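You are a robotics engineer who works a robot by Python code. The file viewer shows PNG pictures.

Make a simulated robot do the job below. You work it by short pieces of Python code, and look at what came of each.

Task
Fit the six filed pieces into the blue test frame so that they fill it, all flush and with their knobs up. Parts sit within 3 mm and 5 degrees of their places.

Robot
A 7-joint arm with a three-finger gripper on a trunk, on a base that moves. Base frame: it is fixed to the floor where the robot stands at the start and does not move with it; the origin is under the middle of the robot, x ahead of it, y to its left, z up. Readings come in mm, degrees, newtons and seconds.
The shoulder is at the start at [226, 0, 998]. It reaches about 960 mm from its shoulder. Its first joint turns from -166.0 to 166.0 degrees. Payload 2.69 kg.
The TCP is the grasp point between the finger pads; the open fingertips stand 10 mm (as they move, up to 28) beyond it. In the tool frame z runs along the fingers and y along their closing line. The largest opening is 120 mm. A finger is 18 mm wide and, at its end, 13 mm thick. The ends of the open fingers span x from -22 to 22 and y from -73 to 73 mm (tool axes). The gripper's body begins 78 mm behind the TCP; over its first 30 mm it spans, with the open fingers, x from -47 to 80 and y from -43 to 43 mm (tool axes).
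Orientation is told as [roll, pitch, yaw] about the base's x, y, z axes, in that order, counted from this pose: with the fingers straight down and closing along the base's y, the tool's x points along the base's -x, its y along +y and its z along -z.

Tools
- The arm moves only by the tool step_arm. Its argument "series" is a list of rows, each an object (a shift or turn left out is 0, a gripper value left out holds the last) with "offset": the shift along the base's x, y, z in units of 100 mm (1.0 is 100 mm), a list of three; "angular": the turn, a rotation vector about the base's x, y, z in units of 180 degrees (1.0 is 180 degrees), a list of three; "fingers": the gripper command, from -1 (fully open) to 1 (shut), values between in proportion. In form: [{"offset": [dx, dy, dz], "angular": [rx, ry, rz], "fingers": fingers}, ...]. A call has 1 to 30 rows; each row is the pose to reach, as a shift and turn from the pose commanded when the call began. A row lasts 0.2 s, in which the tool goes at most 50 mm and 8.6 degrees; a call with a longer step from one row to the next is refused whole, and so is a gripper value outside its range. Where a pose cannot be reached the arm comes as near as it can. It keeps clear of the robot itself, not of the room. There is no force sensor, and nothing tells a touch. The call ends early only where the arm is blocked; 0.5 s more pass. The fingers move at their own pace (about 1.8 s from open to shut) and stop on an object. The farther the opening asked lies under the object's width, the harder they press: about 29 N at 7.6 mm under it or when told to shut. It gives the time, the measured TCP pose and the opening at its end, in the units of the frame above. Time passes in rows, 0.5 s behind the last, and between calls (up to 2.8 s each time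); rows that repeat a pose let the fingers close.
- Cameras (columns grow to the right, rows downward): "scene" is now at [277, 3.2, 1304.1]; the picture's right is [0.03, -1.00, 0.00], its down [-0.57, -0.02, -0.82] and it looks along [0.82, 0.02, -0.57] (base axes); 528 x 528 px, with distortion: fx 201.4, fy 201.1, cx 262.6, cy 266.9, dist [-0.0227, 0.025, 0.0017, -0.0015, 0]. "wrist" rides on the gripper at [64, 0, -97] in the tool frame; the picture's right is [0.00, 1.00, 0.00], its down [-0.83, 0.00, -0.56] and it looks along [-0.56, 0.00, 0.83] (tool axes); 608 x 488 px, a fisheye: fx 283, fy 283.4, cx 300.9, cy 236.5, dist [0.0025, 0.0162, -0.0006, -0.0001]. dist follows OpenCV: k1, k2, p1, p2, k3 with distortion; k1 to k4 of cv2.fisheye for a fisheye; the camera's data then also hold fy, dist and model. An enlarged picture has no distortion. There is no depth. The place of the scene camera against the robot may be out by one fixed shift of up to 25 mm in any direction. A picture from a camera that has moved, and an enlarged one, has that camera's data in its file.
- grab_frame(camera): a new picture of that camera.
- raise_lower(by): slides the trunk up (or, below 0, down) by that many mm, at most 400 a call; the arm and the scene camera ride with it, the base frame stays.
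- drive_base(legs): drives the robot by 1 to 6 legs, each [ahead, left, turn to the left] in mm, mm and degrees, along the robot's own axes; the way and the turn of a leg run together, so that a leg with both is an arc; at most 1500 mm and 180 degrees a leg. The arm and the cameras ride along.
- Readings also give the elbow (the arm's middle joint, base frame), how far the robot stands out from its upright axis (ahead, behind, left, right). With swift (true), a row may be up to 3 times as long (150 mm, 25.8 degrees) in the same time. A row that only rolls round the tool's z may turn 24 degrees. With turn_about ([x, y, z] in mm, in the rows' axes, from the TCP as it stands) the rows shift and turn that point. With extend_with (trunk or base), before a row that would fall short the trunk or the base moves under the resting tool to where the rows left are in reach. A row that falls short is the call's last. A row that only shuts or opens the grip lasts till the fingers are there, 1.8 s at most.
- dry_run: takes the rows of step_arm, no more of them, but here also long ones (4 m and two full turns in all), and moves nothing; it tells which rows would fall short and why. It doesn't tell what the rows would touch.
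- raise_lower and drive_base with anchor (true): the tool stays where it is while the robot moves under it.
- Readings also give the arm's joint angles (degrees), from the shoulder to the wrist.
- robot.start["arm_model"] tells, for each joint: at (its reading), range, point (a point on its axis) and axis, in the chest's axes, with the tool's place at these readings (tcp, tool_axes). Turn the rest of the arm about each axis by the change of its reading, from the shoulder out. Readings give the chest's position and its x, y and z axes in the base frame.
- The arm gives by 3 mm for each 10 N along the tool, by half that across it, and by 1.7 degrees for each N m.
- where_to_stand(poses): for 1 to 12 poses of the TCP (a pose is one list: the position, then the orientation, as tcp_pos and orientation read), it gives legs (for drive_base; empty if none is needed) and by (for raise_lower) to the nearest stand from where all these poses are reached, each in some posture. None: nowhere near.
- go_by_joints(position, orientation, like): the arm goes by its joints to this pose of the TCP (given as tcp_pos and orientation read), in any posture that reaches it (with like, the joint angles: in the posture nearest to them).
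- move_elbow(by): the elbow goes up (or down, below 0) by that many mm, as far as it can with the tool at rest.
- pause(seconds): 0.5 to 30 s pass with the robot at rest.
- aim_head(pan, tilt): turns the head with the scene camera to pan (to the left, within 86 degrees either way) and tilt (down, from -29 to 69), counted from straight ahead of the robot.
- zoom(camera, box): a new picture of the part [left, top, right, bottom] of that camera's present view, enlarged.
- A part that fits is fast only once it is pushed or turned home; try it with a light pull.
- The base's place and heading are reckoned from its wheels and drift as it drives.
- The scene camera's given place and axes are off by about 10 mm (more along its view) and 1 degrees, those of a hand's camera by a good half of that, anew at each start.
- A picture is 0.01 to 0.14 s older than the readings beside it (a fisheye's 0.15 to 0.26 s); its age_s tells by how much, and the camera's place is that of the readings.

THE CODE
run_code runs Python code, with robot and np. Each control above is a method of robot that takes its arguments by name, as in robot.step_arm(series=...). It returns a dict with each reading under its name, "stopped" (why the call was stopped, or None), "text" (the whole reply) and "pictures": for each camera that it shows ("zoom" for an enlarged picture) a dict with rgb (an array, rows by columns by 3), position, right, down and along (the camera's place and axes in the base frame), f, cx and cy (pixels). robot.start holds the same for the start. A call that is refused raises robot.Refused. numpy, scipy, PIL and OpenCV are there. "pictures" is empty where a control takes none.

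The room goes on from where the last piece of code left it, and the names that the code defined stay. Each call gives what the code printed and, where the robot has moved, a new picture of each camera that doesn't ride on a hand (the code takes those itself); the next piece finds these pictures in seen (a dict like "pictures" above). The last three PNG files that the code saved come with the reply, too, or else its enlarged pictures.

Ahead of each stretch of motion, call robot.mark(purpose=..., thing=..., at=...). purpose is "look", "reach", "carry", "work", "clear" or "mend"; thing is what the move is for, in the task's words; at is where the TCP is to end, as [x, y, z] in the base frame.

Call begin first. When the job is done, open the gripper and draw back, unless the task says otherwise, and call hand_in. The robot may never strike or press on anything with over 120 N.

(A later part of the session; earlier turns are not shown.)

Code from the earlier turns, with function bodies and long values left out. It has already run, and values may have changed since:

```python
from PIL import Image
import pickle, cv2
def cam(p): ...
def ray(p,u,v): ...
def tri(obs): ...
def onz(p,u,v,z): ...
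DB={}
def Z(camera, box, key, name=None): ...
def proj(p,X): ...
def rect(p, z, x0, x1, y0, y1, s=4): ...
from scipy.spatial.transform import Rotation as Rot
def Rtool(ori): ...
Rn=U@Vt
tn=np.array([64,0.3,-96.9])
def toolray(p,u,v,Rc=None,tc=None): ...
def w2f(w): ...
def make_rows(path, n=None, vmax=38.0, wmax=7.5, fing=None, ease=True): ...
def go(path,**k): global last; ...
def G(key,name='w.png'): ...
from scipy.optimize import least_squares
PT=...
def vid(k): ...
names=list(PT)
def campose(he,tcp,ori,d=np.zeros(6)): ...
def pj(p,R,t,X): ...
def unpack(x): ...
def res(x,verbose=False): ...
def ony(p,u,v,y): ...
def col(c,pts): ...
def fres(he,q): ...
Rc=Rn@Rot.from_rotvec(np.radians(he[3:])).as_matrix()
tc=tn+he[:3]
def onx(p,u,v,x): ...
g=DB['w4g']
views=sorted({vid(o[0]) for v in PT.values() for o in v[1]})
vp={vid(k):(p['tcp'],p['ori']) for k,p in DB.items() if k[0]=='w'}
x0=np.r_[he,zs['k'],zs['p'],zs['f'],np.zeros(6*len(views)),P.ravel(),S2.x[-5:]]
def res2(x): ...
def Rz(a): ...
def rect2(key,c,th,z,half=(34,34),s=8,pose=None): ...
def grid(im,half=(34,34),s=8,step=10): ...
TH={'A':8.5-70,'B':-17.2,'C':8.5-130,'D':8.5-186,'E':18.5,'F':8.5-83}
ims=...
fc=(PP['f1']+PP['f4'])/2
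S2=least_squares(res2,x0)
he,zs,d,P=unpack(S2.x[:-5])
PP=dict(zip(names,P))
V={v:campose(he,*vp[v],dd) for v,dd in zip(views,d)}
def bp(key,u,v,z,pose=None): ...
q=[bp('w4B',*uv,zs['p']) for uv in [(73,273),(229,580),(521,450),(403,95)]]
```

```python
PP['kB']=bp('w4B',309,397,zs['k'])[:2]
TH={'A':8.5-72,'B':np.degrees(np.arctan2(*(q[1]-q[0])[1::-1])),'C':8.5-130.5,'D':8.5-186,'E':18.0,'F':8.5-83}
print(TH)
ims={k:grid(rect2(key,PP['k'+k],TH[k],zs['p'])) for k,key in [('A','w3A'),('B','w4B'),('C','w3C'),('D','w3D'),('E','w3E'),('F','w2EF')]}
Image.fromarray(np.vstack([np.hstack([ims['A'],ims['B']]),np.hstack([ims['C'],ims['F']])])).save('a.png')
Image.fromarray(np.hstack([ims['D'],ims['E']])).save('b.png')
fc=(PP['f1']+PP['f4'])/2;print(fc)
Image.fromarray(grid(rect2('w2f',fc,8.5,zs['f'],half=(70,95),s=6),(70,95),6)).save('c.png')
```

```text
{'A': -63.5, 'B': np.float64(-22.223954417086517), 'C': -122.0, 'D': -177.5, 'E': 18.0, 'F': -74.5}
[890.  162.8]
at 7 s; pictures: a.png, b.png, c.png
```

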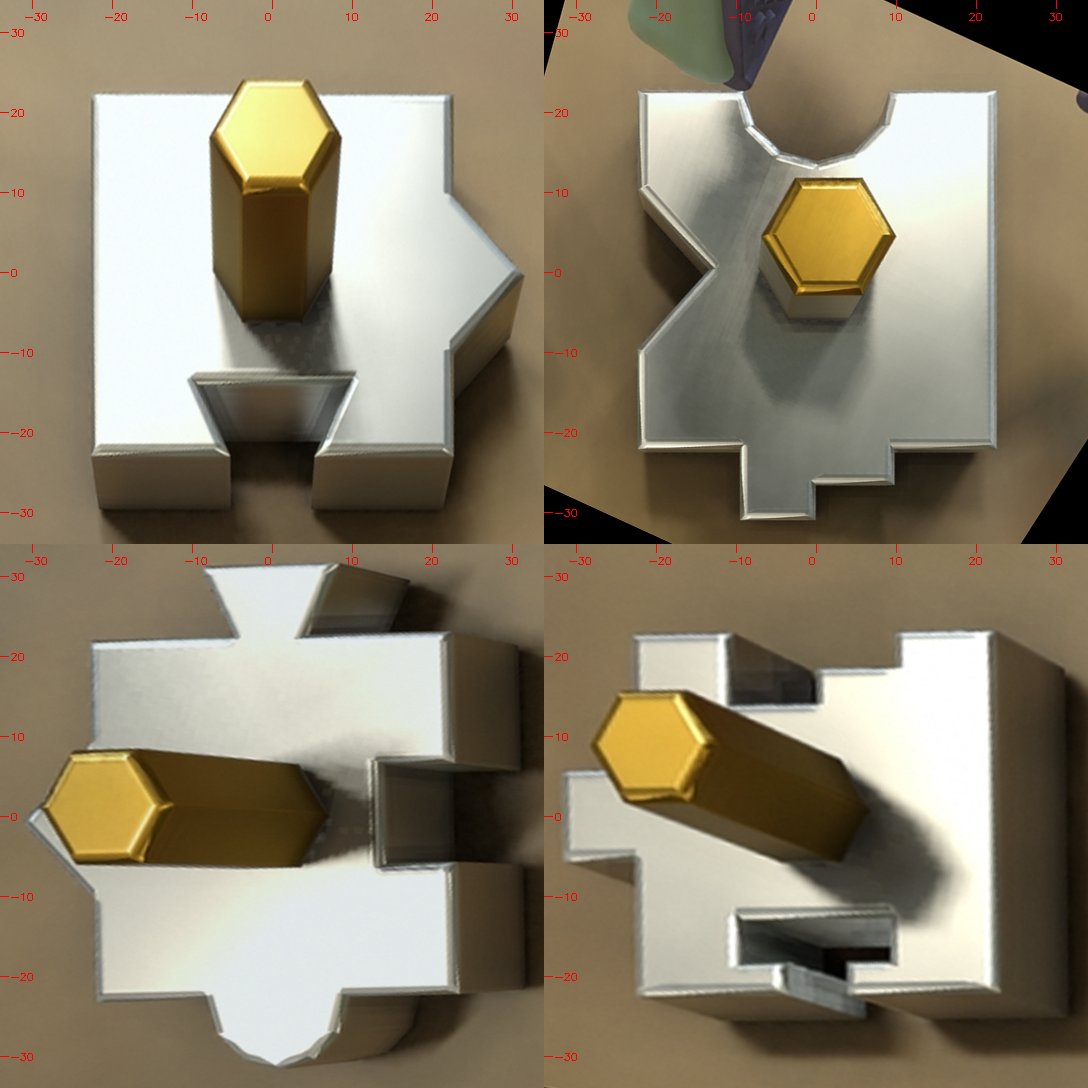

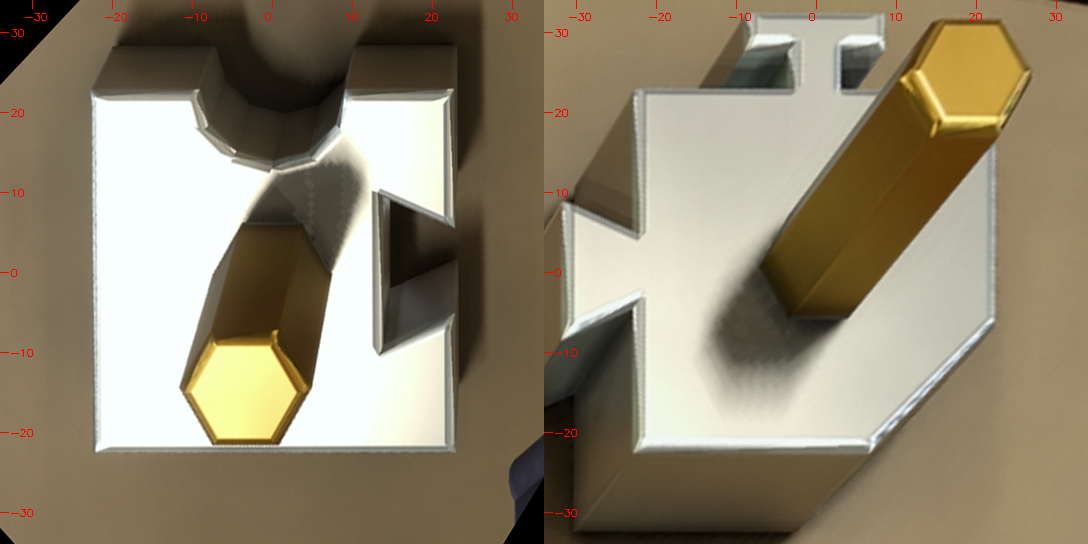

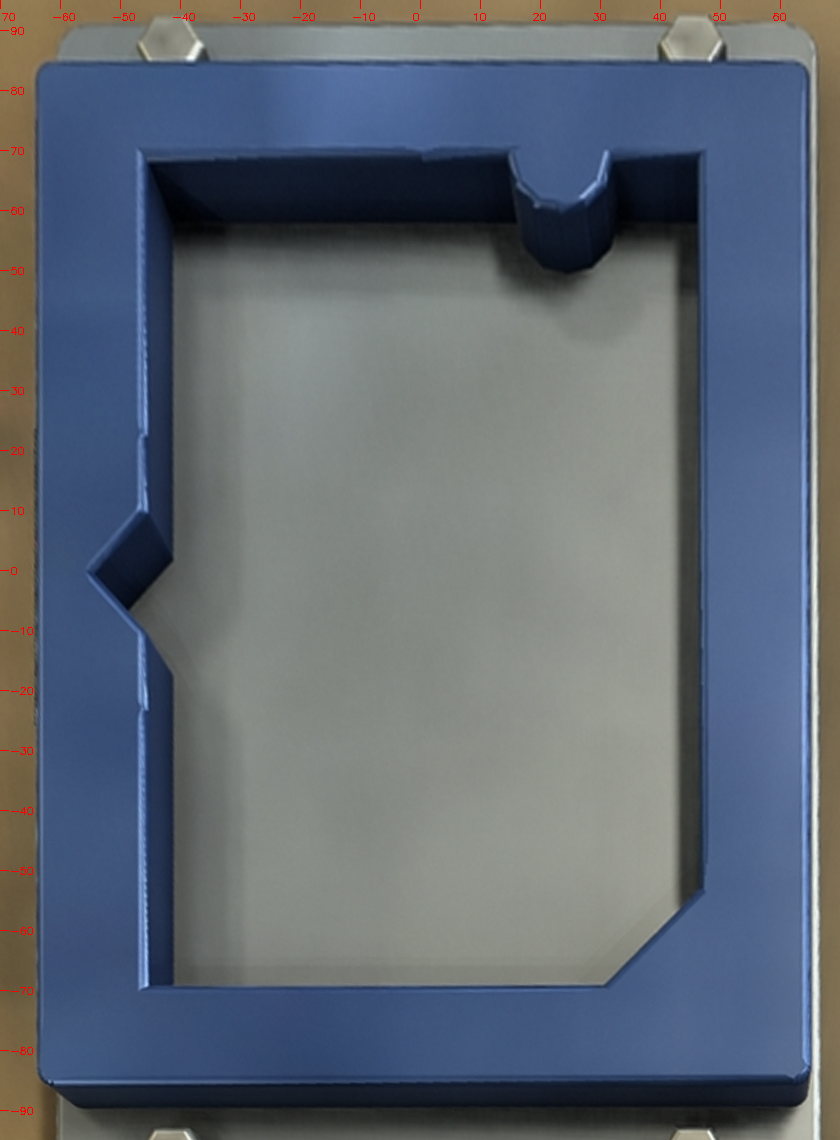

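```python
src=r'''
import numpy as np, cv2
from scipy.spatial.transform import Rotation as Rot
from scipy.ndimage import map_coordinates, gaussian_filter1d
SH0=dict(c=46.,g=1.1,gf=1.1,b=.7,bf=.7,wv=10.,dv=9.,wn=4.5,wt=9.,dd=9.,wr=5.9,dr=9.,rr=8.7,rd=8.7,ws=10.,ds=9.,ds2=4.5,tn=3.3,th=9.2,t1=4.5,t2=9.,ch=16.,fu=64.3,fv=85.,kr=7.4,kh=20.,kb=.7,T=12.)
def tab(n,S):
    if n=='V': return [(-S['wv'],0),(0,S['dv']),(S['wv'],0)]
    if n=='dove': return [(-S['wn'],0),(-S['wt'],S['dd']),(S['wt'],S['dd']),(S['wn'],0)]
    if n=='rect': return [(-S['wr'],0),(-S['wr'],S['dr']),(S['wr'],S['dr']),(S['wr'],0)]
    if n=='round': return [(S['rr']*np.cos(a),S['rd']*np.sin(a)) for a in np.radians(np.arange(180,-1,-30))]
    if n=='step': return [(-S['ws'],0),(-S['ws'],S['ds']),(0,S['ds']),(0,S['ds2']),(S['ws'],S['ds2']),(S['ws'],0)]
    if n=='T': return [(-S['tn'],0),(-S['tn'],S['t1']),(-S['th'],S['t1']),(-S['th'],S['t2']),(S['th'],S['t2']),(S['th'],S['t1']),(S['tn'],S['t1']),(S['tn'],0)]
def side(n,S):
    if not n: return []
    if n[0]=='-': return [(-s,-d) for s,d in tab(n[1:],S)[::-1]]
    return tab(n,S)
SIDES={'A':['-dove','V','',''],'B':['step','','-round','-V'],'C':['round','-rect','dove','V'],'F':['-T','','-step','rect'],'D':['','-dove','-round',''],'E':['','','T','dove']}
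CELL={'A':(-.5,1),'B':(.5,1),'C':(-.5,0),'F':(.5,0),'D':(-.5,-1),'E':(.5,-1)}
TN=[((1,0),(0,-1)),((0,1),(1,0)),((-1,0),(0,1)),((0,-1),(-1,0))]
def nominal(k,S):
    h=S['c']/2;P=[]
    if k=='R':
        c=S['c'];H=1.5*c
        P=[(-c,-H),(c-S['ch'],-H),(c,-H+S['ch']),(c,H)]+[(h-s,H+d) for s,d in side('-round',S)]+[(-c,H)]+[(-c-d,-s) for s,d in side('V',S)]
        return np.array(P,float)
    for i,(t,n) in enumerate(TN):
        t=np.array(t,float);n=np.array(n,float)
        if k=='E' and i==1: P+=[(h-S['ch'],-h),(h,-h+S['ch'])]
        else: P.append(n*h-t*h)
        P+=[n*(h+d)+t*s for s,d in side(SIDES[k][i],S)]
    return np.array(P,float)
def offs(P,o):
    e=np.roll(P,-1,0)-P;e/=np.linalg.norm(e,axis=1)[:,None];n=np.stack([e[:,1],-e[:,0]],1);m=np.roll(n,1,0)
    return P+o*(n+m)/(1+(n*m).sum(1))[:,None]
def outline(k,S):
    return offs(nominal(k,S),-S['g']/2) if k!='R' else offs(nominal(k,S),S['gf']-S['g']/2)
def hexa(S): a=np.radians(np.arange(0,360,60));return S['kr']*np.stack([np.cos(a),np.sin(a)],1)
def loops(k,S):
    # loops with the solid on the left: (polygon, z of top, bevel)
    if k=='R':
        return [(outline(k,S)[::-1],0.,S['bf']),(np.array([(-1,-1),(1,-1),(1,1),(-1,1.)])*[S['fu'],S['fv']],0.,S['bf'])]
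    return [(outline(k,S),0.,S['b']),(hexa(S),S['kh'],S['kb'])]
def lines(k,S):
    # array [edge, type(0 top rim,1 bevel foot), end, xyz], loop id per edge
    out=[];ids=[]
    for j,(P,z,b) in enumerate(loops(k,S)):
        A=np.c_[offs(P,-b),np.full(len(P),z)];B=np.c_[P,np.full(len(P),z-b)]
        out.append(np.stack([np.stack([A,np.roll(A,-1,0)],1),np.stack([B,np.roll(B,-1,0)],1)],1));ids+=[j]*len(P)
    return np.concatenate(out),np.array(ids)
def pjc(p,Y): return np.stack([p['cx']+p['f']*Y[...,0]/Y[...,2],p['cy']+p['f']*Y[...,1]/Y[...,2]],-1)
def rel(cam,obj):
    # object -> camera
    return cam[0].T@obj[0], cam[0].T@(obj[1]-cam[1])
def fillhull(mask,p,Y):
    if (Y[:,2]<=1).all(): return
    Y=Y.copy();Y[:,2]=np.maximum(Y[:,2],1)
    q=np.clip(pjc(p,Y),-20000,20000).astype(np.float32);cv2.fillConvexPoly(mask,cv2.convexHull(q).astype(np.int32),1)
def knobmask(mask,p,M,S):
    H=offs(hexa(S),.5);X=np.r_[np.c_[H,np.zeros(6)],np.c_[H,np.full(6,S['kh']+.3)]];fillhull(mask,p,X@M[0].T+M[1])
def bodymask(mask,p,k,M,S):
    P=offs(outline(k,S),.6);A=np.c_[P,np.zeros(len(P))]@M[0].T+M[1];B=np.c_[P,np.full(len(P),-S['T'])]@M[0].T+M[1]
    cv2.fillPoly(mask,[pjc(p,A).astype(np.int32)],1)
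    for i in range(len(P)): fillhull(mask,p,np.array([A[i],A[i-1],B[i],B[i-1]]))
def fingermask(mask,p,w,Rc,tc):
    h=w/2;L=55.;y0=22.
    zt=29.-(L-np.sqrt(max(L*L-(h-12)**2,1)))*(18/(L-np.sqrt(L*L-48**2)))
    for xc,sg in [(13,1),(-13,1),(0,-1)]:
        for (xa,ya,yb,za,zb) in [(10,h-.8,h+14,zt-48,zt+.6),(12,h+2,h+24,zt-66,zt-42)]:
            X=np.array([(xc+sx*xa,sg*y,z) for sx in(-1,1) for y in(ya,yb) for z in(za,zb)]);fillhull(mask,p,(X-tc)@Rc)
        X=np.array([(xc+sx*12,sg*y,z) for sx in(-1,1) for y,z in[(h+1,zt-56),(h+24,zt-56),(12,-80),(42,-80)]]);fillhull(mask,p,(X-tc)@Rc)
def measure(p,k,M,S,mask,kmask,rng,step=2.5,coarse=False,use=(0,1)):
    """edge points: rows (edge, type, u, v, weight)"""
    Ls,ids=lines(k,S);im=p.setdefault('fl',p['rgb'].astype(np.float32));Hh,Ww=im.shape[:2];out=[]
    cpos=-M[0].T@M[1]
    for e,L in enumerate(Ls):
        if ids[e] not in use: continue
        ln=min(np.linalg.norm(L[0,1]-L[0,0]),np.linalg.norm(L[1,1]-L[1,0]))
        m=.9 if not(k=='R' and ids[e]==1) else 3.
        if ln<2*m+.8: continue
        st=step*(2 if k=='R' else 1);n=max(1,int(round((ln-2*m)/st)));hl=(ln-2*m)/n/2
        t=(L[1,1]-L[1,0]);t/=np.linalg.norm(t);nrm=np.array([t[1],-t[0],0]);mid=(L[0].mean(0)+L[1].mean(0))/2
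        for i in range(n):
            s=-ln/2+m+hl*(2*i+1)
            X=[L[j,0]+t*((mid+t*s-L[j,0])@t) for j in(0,1)]
            view=cpos-X[0];two=view@(nrm+[0,0,1])>0
            Y=np.array([X[0],X[1],X[0]+t*hl,X[0]-t*hl,X[0]+nrm*.5])@M[0].T+M[1]
            if (Y[:,2]<10).any(): continue
            q=pjc(p,Y);tt=(q[2]-q[3])/2;u=tt/np.linalg.norm(tt);nn=np.array([u[1],-u[0]])
            if nn@(q[4]-q[0])<0: nn=-nn
            sc=p['f']/np.linalg.norm(Y[0])*(np.linalg.norm(Y[0])/Y[0,2])**1.5  # px per mm
            d2=(q[1]-q[0])@nn
            r=rng*sc+1.;lo=-r-3;hi=max(d2,0)+r+3
            ds=np.arange(lo,hi,.5);pts=q[0]+ds[:,None,None]*nn+np.linspace(-1,1,7)[None,:,None]*tt
            if pts.min()<2 or pts[...,0].max()>Ww-3 or pts[...,1].max()>Hh-3: continue
            mk=kmask if(ids[e]==1 and k!='R') else mask
            chk=np.array([q[0],q[1],q[2],q[3],q[0]+nn*(d2+2)]).round().astype(int)
            chk=np.clip(chk,0,[Ww-1,Hh-1])
            if mk[chk[:,1],chk[:,0]].any(): continue
            pr=cv2.remap(im,pts[...,0].astype(np.float32),pts[...,1].astype(np.float32),cv2.INTER_LINEAR).mean(1)
            g=np.linalg.norm(gaussian_filter1d(pr,1.5,axis=0,order=1),axis=1)*2
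            pk=[j for j in range(5,len(g)-5) if g[j]>=g[j-1] and g[j]>g[j+1] and g[j]>4 and g[j]>.2*g[5:-5].max()]
            if not pk: continue
            pos=np.array([ds[j]+.25*(g[j-1]-g[j+1])/(g[j-1]-2*g[j]+g[j+1]) for j in pk]);gv=g[pk]
            if coarse:
                j=np.argmax(gv*np.exp(-.5*((pos-max(d2,0)/2)/r)**2));out.append((e,2 if two else 0,*(q[0]+nn*pos[j]),1.,sc));continue
            if not two or d2<1:
                j=np.argmax(gv*np.exp(-.5*(pos/(r*.6))**2));out.append((e,0,*(q[0]+nn*pos[j]),1.,sc));continue
            if d2<3.2:
                j=np.argmax(gv*np.exp(-.5*((pos-d2/2)/(r*.6))**2));out.append((e,2,*(q[0]+nn*pos[j]),.7,sc));continue
            for ty,c0 in((0,0.),(1,d2)):
                ok=(np.abs(pos-c0)<min(r,.45*d2+.5))
                if ok.any():
                    j=np.argmax(gv*ok*np.exp(-.5*((pos-c0)/(r*.6))**2));out.append((e,ty,*(q[0]+nn*pos[j]),min(1.,gv[j]/gv.max()+.3),sc))
    return np.array(out).reshape(-1,6)
def eres(p,Ls,M,m):
    if len(m)==0: return np.zeros(0)
    L=np.concatenate([Ls,Ls.mean(1,keepdims=True)],1)[m[:,0].astype(int),m[:,1].astype(int)]@M[0].T+M[1]
    n=np.cross(L[:,0],L[:,1]);d=np.c_[(m[:,2]-p['cx'])/p['f'],(m[:,3]-p['cy'])/p['f'],np.ones(len(m))]
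    return (n*d).sum(1)/np.linalg.norm(n[:,:2],axis=1)*p['f']/m[:,5]   # mm
def draw(im,p,k,M,S,col=(255,0,0),up=1,types=(1,),m=None):
    Ls,ids=lines(k,S)
    for L in Ls:
        for ty in types:
            Y=L[ty]@M[0].T+M[1]
            if (Y[:,2]<5).any(): continue
            q=(pjc(p,Y)+.5)*up-.5
            if np.abs(q).max()<1e5: cv2.line(im,tuple((q[0]*16).astype(int)),tuple((q[1]*16).astype(int)),col,1,cv2.LINE_AA,4)
    if m is not None:
        for r in m: cv2.circle(im,tuple((((r[2:4]+.5)*up-.5)*16).astype(int)),24,[(0,255,0),(0,255,255),(255,0,255)][int(r[1])],-1,cv2.LINE_AA,4)
'''
open('em.py','w').write(src)
import importlib,sys;sys.path.insert(0,'.');import em;importlib.reload(em)
SH=dict(em.SH0)
Rc=Rn@Rot.from_rotvec(np.radians(he[3:])).as_matrix();tc=tn+he[:3]
def opose(x,y,th,z): return Rz(th-90),np.array([x,y,z])
OB={k:[*PP['k'+k],TH[k]] for k in 'ABCDEF'};OB['C'][2]=-120.5;OB['B0']=[819.19,16.32,-17.1];OB['R']=[890.0,162.6,8.45]
def ov(key,objs,up=2,meas=None):
    p=DB[key];im=cv2.resize(p['rgb'],None,fx=up,fy=up,interpolation=cv2.INTER_CUBIC)
    for o in objs:
        M=em.rel(V[vid(key)],opose(*OB[o],zs['f'] if o=='R' else zs['p']));em.draw(im,p,o[0],M,SH,up=up,m=None if meas is None else meas.get((key,o)))
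    return im
Image.fromarray(ov('w4B','B')).save('a.png');Image.fromarray(ov('w2f','R')).save('b.png');Image.fromarray(ov('w2EF','CDEF')).save('c.png')
```

```text
at 7 s; pictures: a.png, b.png, c.png
```

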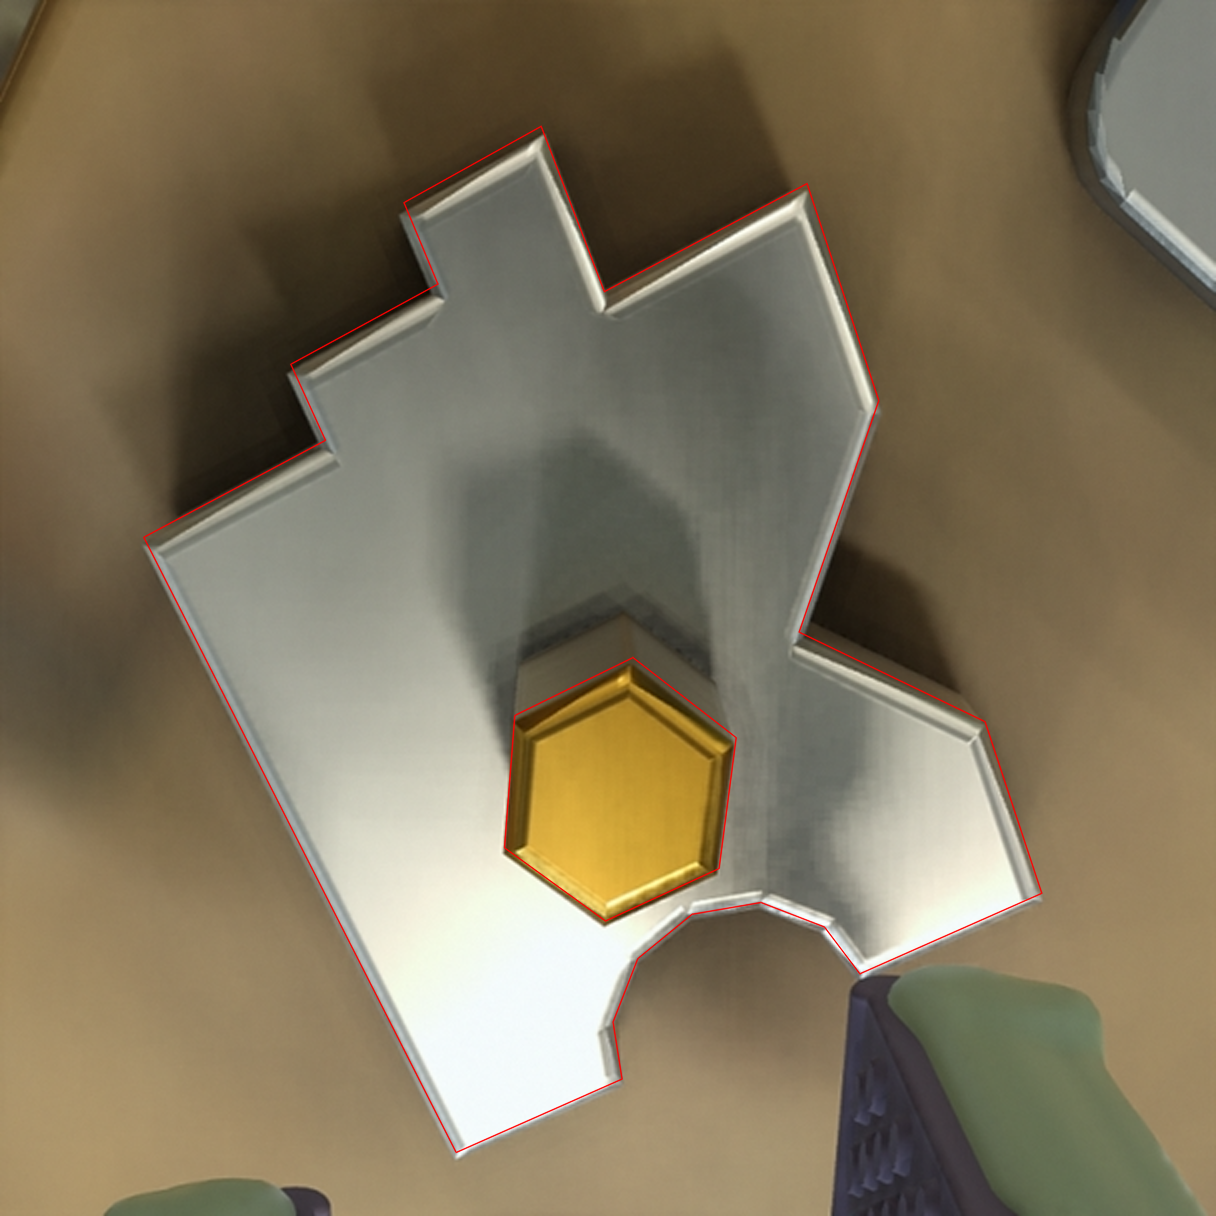

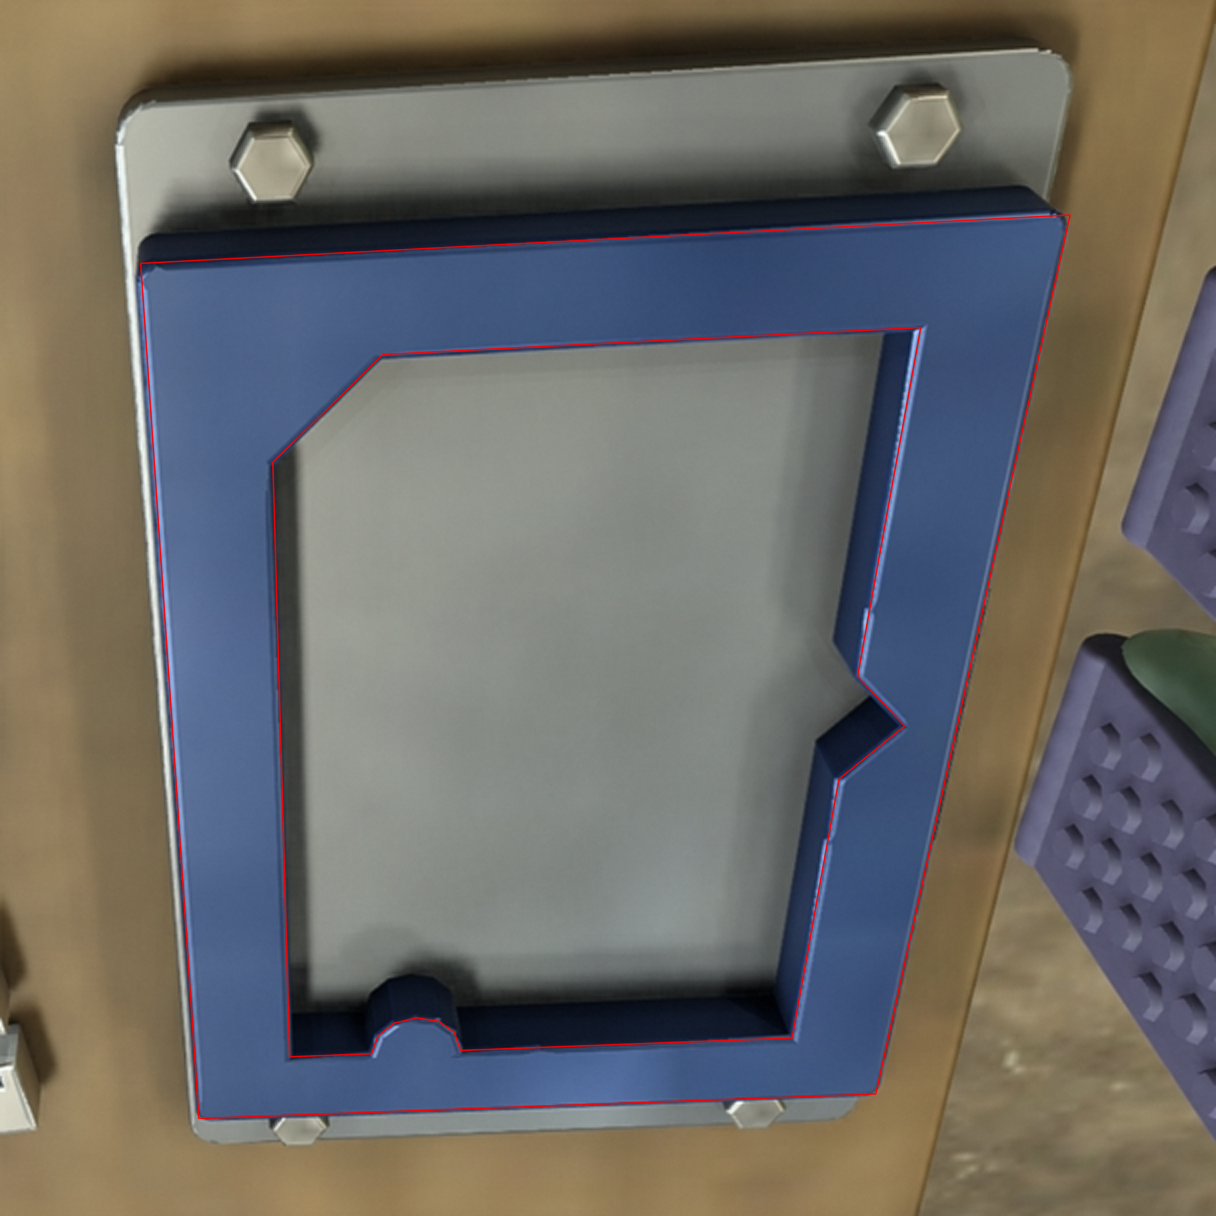

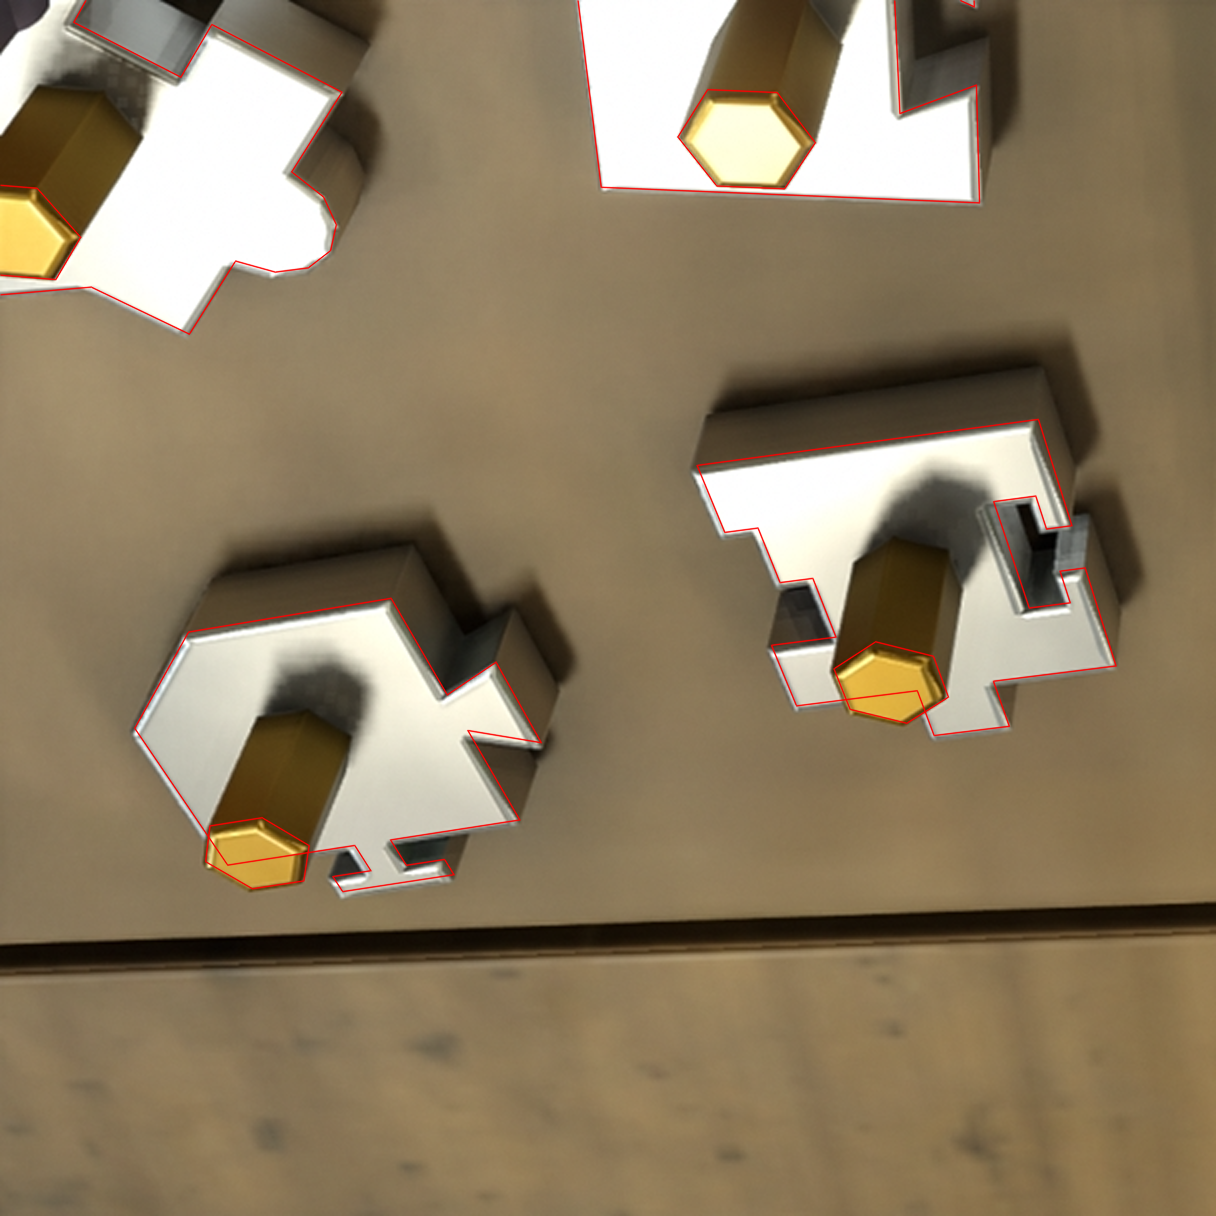

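```python
import time
VD={v:dd.copy() for v,dd in zip(views,d)}
ZS={'p':zs['p']+.5,'f':zs['f']}
HE=he.copy();FQ=S2.x[-5:].copy()
WID={'w1':120,'w2':120,'w3':120,'w4':29.6}
SCN={'w1':['A','B0','C','D','E','F','R'],'w2':['A','B0','C','D','E','F','R'],'w3':['A','B0','C','D','E','F','R'],'w4':['A','B','C','D','E','F','R']}
KEYS=['w1f','w1p','w2f','w2f1','w2f2','w2B','w2A','w2D','w2EF','w2C','w3B','w3A','w3C','w3D','w3E','w3f','w4B','w4f','w4F']
INF=set()   # objects that lie in the frame
def ozz(o,ZS): return ZS['f'] if (o=='R' or o in INF) else ZS['p']
def mount(he): return Rn@Rot.from_rotvec(np.radians(he[3:])).as_matrix(), tn+he[:3]
def masks(key,Ms,w,held=None):
    p=DB[key];km=np.zeros(p['rgb'].shape[:2],np.uint8);em.fingermask(km,p,w,*mount(HE))
    kheld=km.copy()
    if held is not None:
        em.knobmask(kheld,p,held[1],SH);em.bodymask(km,p,held[0],held[1],SH);km|=kheld
    m=km.copy()
    for o,M in Ms.items():
        if o!='R': em.knobmask(m,p,M,SH)
    return m,km,kheld
def measure_all(keys,rng,coarse):
    me={}
    for key in keys:
        v=vid(key);C=campose(HE,*vp[v],VD[v]);Ms={o:em.rel(C,opose(*OB[o],ozz(o,ZS))) for o in SCN[v]}
        m,km,_=masks(key,Ms,WID[v])
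        for o in SCN[v]:
            if o!='R' and key[2]=='f' and DB[key]['f']<500: continue
            a=em.measure(DB[key],o[0],Ms[o],SH,m,km,rng,coarse=coarse)
            if len(a)>=8: me[(key,o)]=a
    return me
def globalfit(me,shk,sig=.08):
    global HE,FQ
    vs=sorted({vid(k) for k,o in me});os_=sorted({o for k,o in me})
    x0=np.r_[HE,FQ,ZS['p'],ZS['f'],np.concatenate([VD[v] for v in vs]),np.concatenate([OB[o] for o in os_]),[SH[k] for k in shk]]
    def un(x):
        i=13;D={v:x[i+6*j:i+6*j+6] for j,v in enumerate(vs)};i+=6*len(vs);O={o:x[i+3*j:i+3*j+3] for j,o in enumerate(os_)};i+=3*len(os_)
        S=dict(SH);S.update(zip(shk,x[i:]));return x[:6],x[6:11],{'p':x[11],'f':x[12]},D,O,S
    def f(x,parts=False):
        he,q,Zs,D,O,S=un(x);r=[he[:3]/5,he[3:]/.6,fres(he,q)/2,[q[4]/1.,(q[2]-3.6)/.2,(q[0]-13)/.05],[(S[k]-em.SH0[k])/1. for k in shk]]
        r+=[np.r_[D[v][:3]/.5,D[v][3:]/.12] for v in vs]
        C={v:campose(he,*vp[v],D[v]) for v in vs};L={k:em.lines(k,S)[0] for k in {o[0] for o in os_}};Po={o:opose(*O[o],ozz(o,Zs)) for o in os_};pr={}
        for (key,o),m in me.items():
            e=em.eres(DB[key],L[o[0]],em.rel(C[vid(key)],Po[o]),m);pr[(key,o)]=e
            e=e/np.hypot(sig,.5/m[:,5]);r.append(np.sign(e)*np.sqrt(2*np.log1p(e*e/2))*m[:,4]*.5)
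        return pr if parts else np.concatenate(r)
    s=least_squares(f,x0,max_nfev=8,x_scale='jac')
    HE,FQ,Zs,D,O,S=un(s.x);ZS.update(Zs);VD.update(D);OB.update({k:list(v) for k,v in O.items()});SH.update(S)
    pr=f(s.x,True);e=np.concatenate(list(pr.values()));print('n',len(e),'med abs',np.median(np.abs(e)),'cost',s.cost)
    return pr
t0=time.time()
me=measure_all(KEYS,1.2,True);pr=globalfit(me,['c','fu','fv'],.25)
shk=[k for k in SH if k not in('T',)]
for rng,sg in[(.8,.12),(.5,.08),(.4,.06)]:
    me=measure_all(KEYS,rng,False);pr=globalfit(me,shk,sg)
print(time.time()-t0);print(HE,FQ,ZS);print({k:round(float(v),2) for k,v in SH.items()});print({k:np.round(v,2).tolist() for k,v in OB.items()});print(VD)
print({k:(len(v),round(float(np.median(np.abs(v))),3)) for k,v in pr.items()})
V={v:campose(HE,*vp[v],VD[v]) for v in VD};zs.update(ZS)
Image.fromarray(ov('w4B','B',meas=me)).save('a.png');Image.fromarray(ov('w2f2','R',meas=me)).save('b.png');Image.fromarray(ov('w3C','C',meas=me)).save('c.png')
```

```text
n 2534 med abs 0.1793205386975369 cost 291.23836746823554
n 3218 med abs 0.12172937689771646 cost 301.55096294947856
n 2865 med abs 0.09959482168682617 cost 261.58195080317114
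n 2881 med abs 0.09534018996198941 cost 281.0091527696919
76.76406264305115
[-5.08 -1.62  3.5   0.31 -0.07 -0.22] [12.97  2.1   3.59  4.17  1.58] {'p': np.float64(871.7037010692899), 'f': np.float64(878.4101977418669)}
{'c': 45.73, 'g': 1.21, 'gf': 1.38, 'b': 0.52, 'bf': 0.09, 'wv': 9.93, 'dv': 8.9, 'wn': 4.65, 'wt': 8.81, 'dd': 8.92, 'wr': 5.81, 'dr': 8.99, 'rr': 8.84, 'rd': 9.15, 'ws': 10.04, 'ds': 8.85, 'ds2': 4.42, 'tn': 3.57, 'th': 9.01, 't1': 4.55, 't2': 8.9, 'ch': 15.92, 'fu': 64.41, 'fv': 85.79, 'kr': 7.33, 'kh': 20.0, 'kb': 0.87, 'T': 12.0}
{'A': [835.9, -74.49, -63.47], 'B': [800.63, 39.93, -22.26], 'C': [920.09, -44.17, -120.81], 'D': [899.9, 37.15, -177.32], 'E': [1023.36, -30.44, 17.81], 'F': [982.66, 52.71, -73.95], 'B0': [819.86, 16.33, -17.13], 'R': [891.03, 162.93, 8.79]}
{'w0': array([ 3.35,  0.68,  0.31, -0.09, -0.03,  0.11]), 'w1': array([-0.72,  0.28, -0.07, -0.  , -0.08,  0.16]), 'w2': array([ 0.77, -0.43, -0.19, -0.04, -0.03,  0.04]), 'w3': array([ 0.19,  1.3 , -0.9 ,  0.01,  0.12, -0.07]), 'w4': array([-0.23, -1.14,  1.16,  0.16, -0.16, -0.15])}
{('w1f', 'D'): (20, 0.119), ('w1f', 'F'): (59, 0.132), ('w1f', 'R'): (199, 0.102), ('w1p', 'A'): (31, 0.115), ('w1p', 'B0'): (75, 0.134), ('w1p', 'C'): (52, 0.193), ('w1p', 'D'): (78, 0.127), ('w1p', 'E'): (83, 0.221), ('w1p', 'F'): (84, 0.102), ('w1p', 'R'): (30, 0.106), ('w2f', 'R'): (206, 0.08), ('w2f1', 'R'): (82, 0.047), ('w2f2', 'R'): (79, 0.078), ('w2B', 'B0'): (108, 0.052), ('w2A', 'A'): (107, 0.082), ('w2D', 'C'): (17, 0.081), ('w2D', 'D'): (106, 0.113), ('w2D', 'F'): (38, 0.073), ('w2EF', 'C'): (51, 0.088), ('w2EF', 'D'): (51, 0.18), ('w2EF', 'E'): (85, 0.175), ('w2EF', 'F'): (88, 0.101), ('w2C', 'C'): (62, 0.106), ('w3B', 'B0'): (122, 0.059), ('w3A', 'A'): (102, 0.058), ('w3C', 'C'): (111, 0.091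), ('w3C', 'D'): (8, 0.045), ('w3D', 'D'): (112, 0.11), ('w3E', 'E'): (115, 0.073), ('w3f', 'R'): (184, 0.091), ('w4B', 'B'): (125, 0.047), ('w4f', 'R'): (197, 0.084), ('w4F', 'F'): (14, 0.102)}
at 7 s; pictures: a.png, b.png, c.png
```

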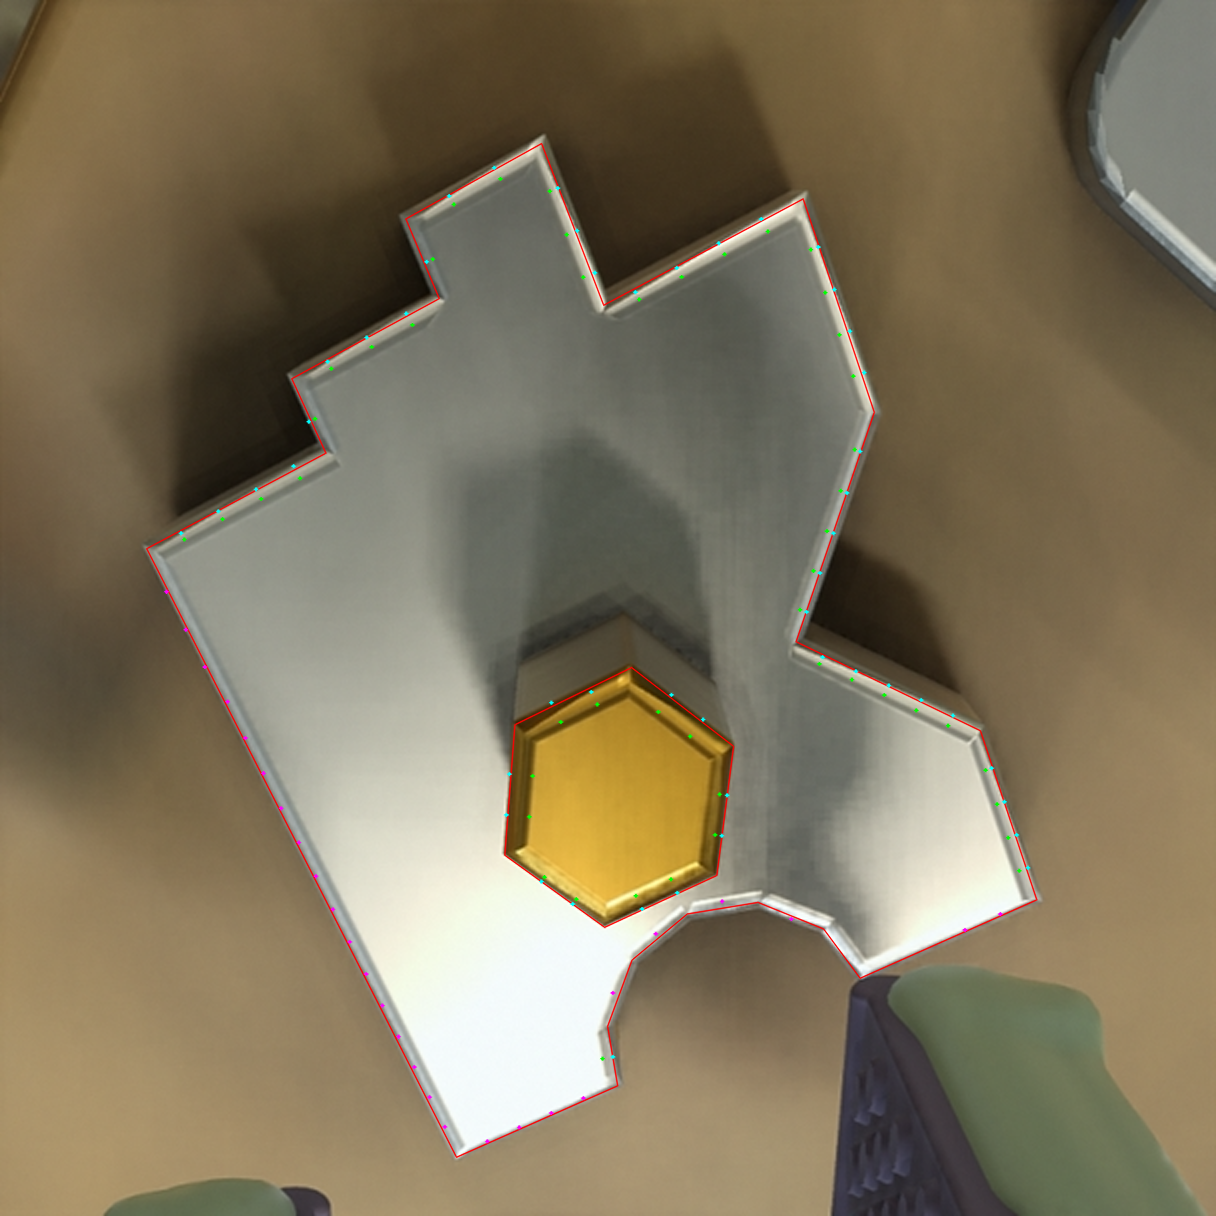

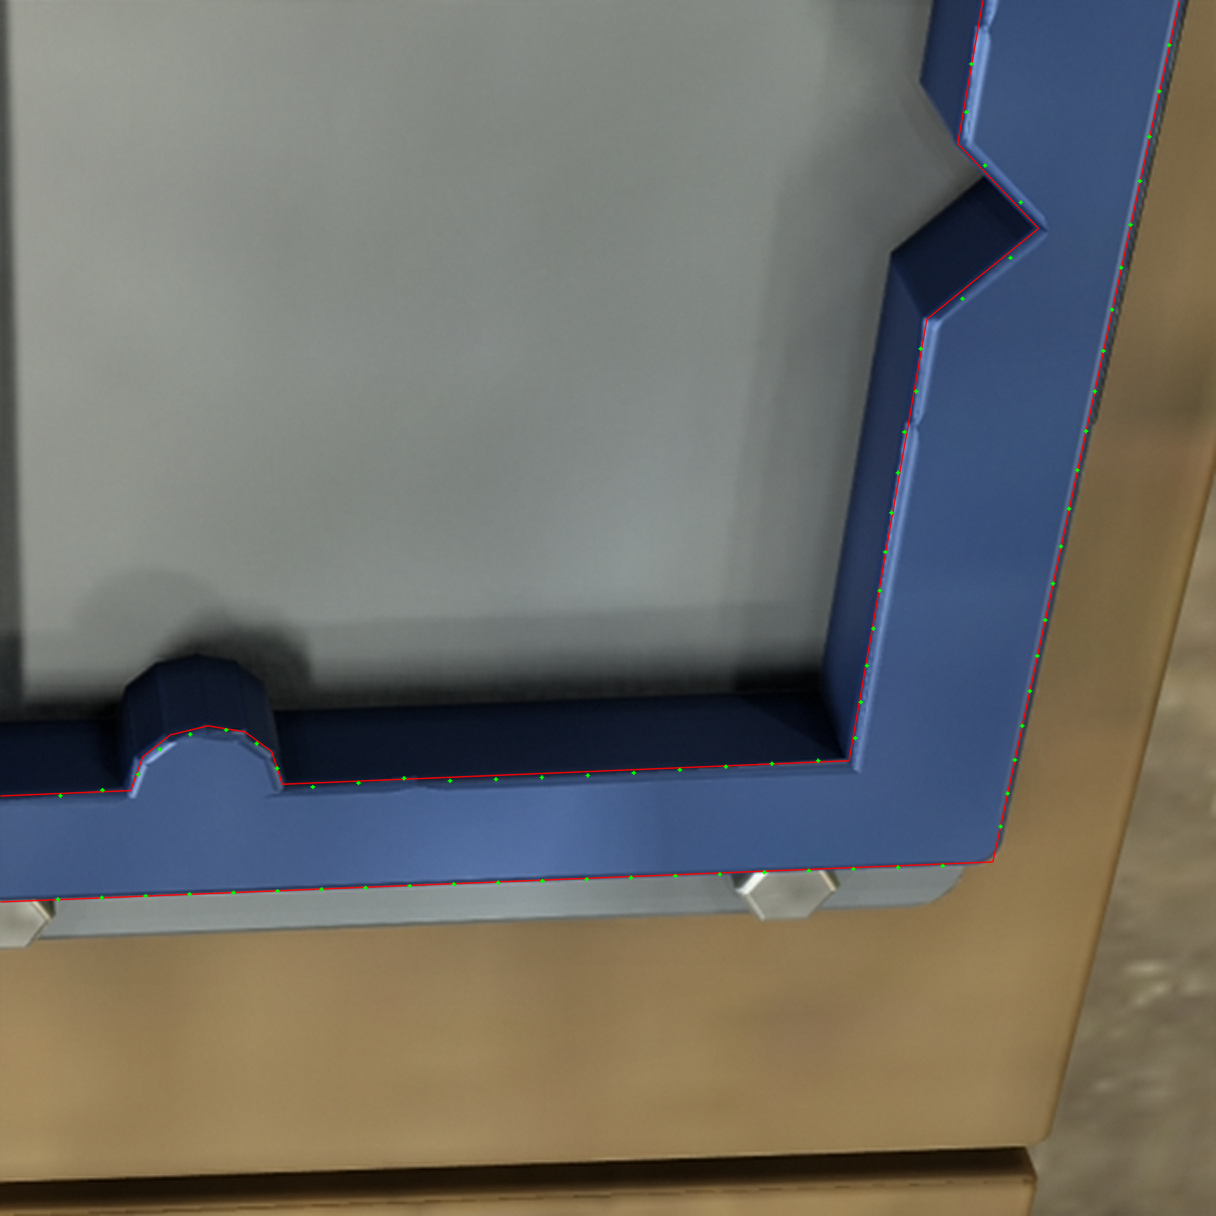

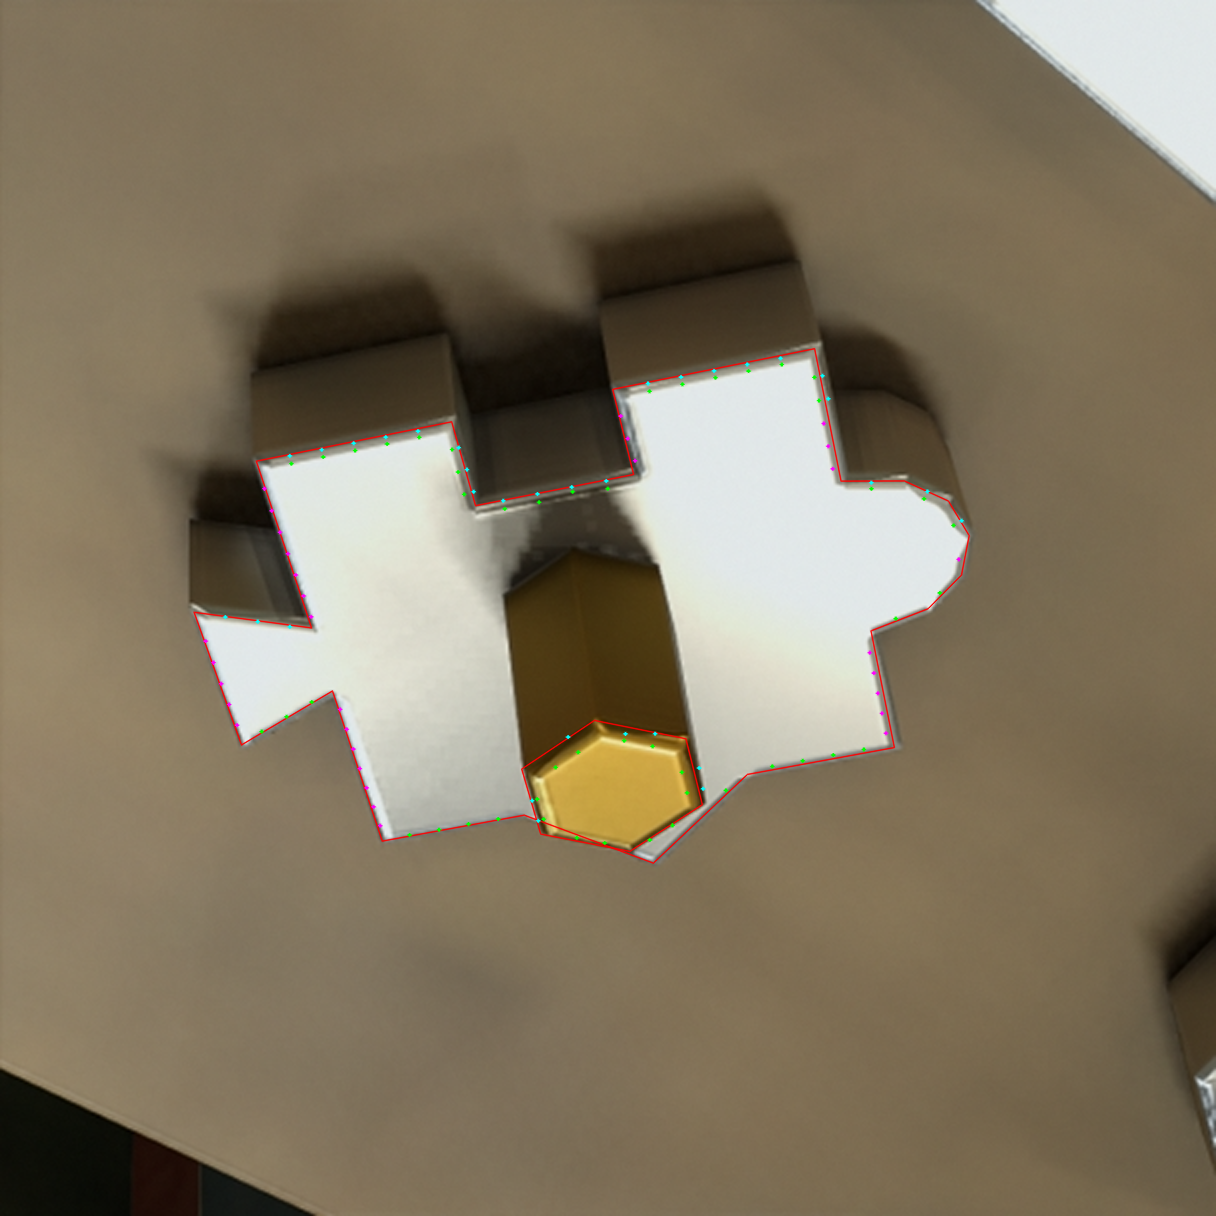

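```python
import matplotlib
print(matplotlib.__version__)
```

```text
Traceback (most recent call last):
  File "code24", line 1, in <module>
    import matplotlib
ModuleNotFoundError: No module named 'matplotlib'
at 7 s; pictures: none, as the robot has not moved
```

```python
Z('wrist',[245,62,335,152],'w4B2')
im=rect2('w4B2',OB['B'][:2],OB['B'][2],ZS['p'],half=(26,34),s=18)
Image.fromarray(grid(im,(26,34),18,2)).save('a.png')
im=rect2('w3A',OB['A'][:2],OB['A'][2],ZS['p'],half=(33,33),s=16)
Image.fromarray(grid(im,(33,33),16,2)).save('b.png')
im=rect2('w2f2',OB['R'][:2]+(Rz(OB['R'][2]-90)@[-35,35,0])[:2],OB['R'][2],ZS['f'],half=(33,55),s=10)
Image.fromarray(grid(im,(33,55),10,5)).save('c.png')
```

```text
w4B2 5.26 times; it has an f, cx and cy of its own (608, 608, 3) 1489.5 371.3 1065.5
at 7 s; pictures: a.png, b.png, c.png
```

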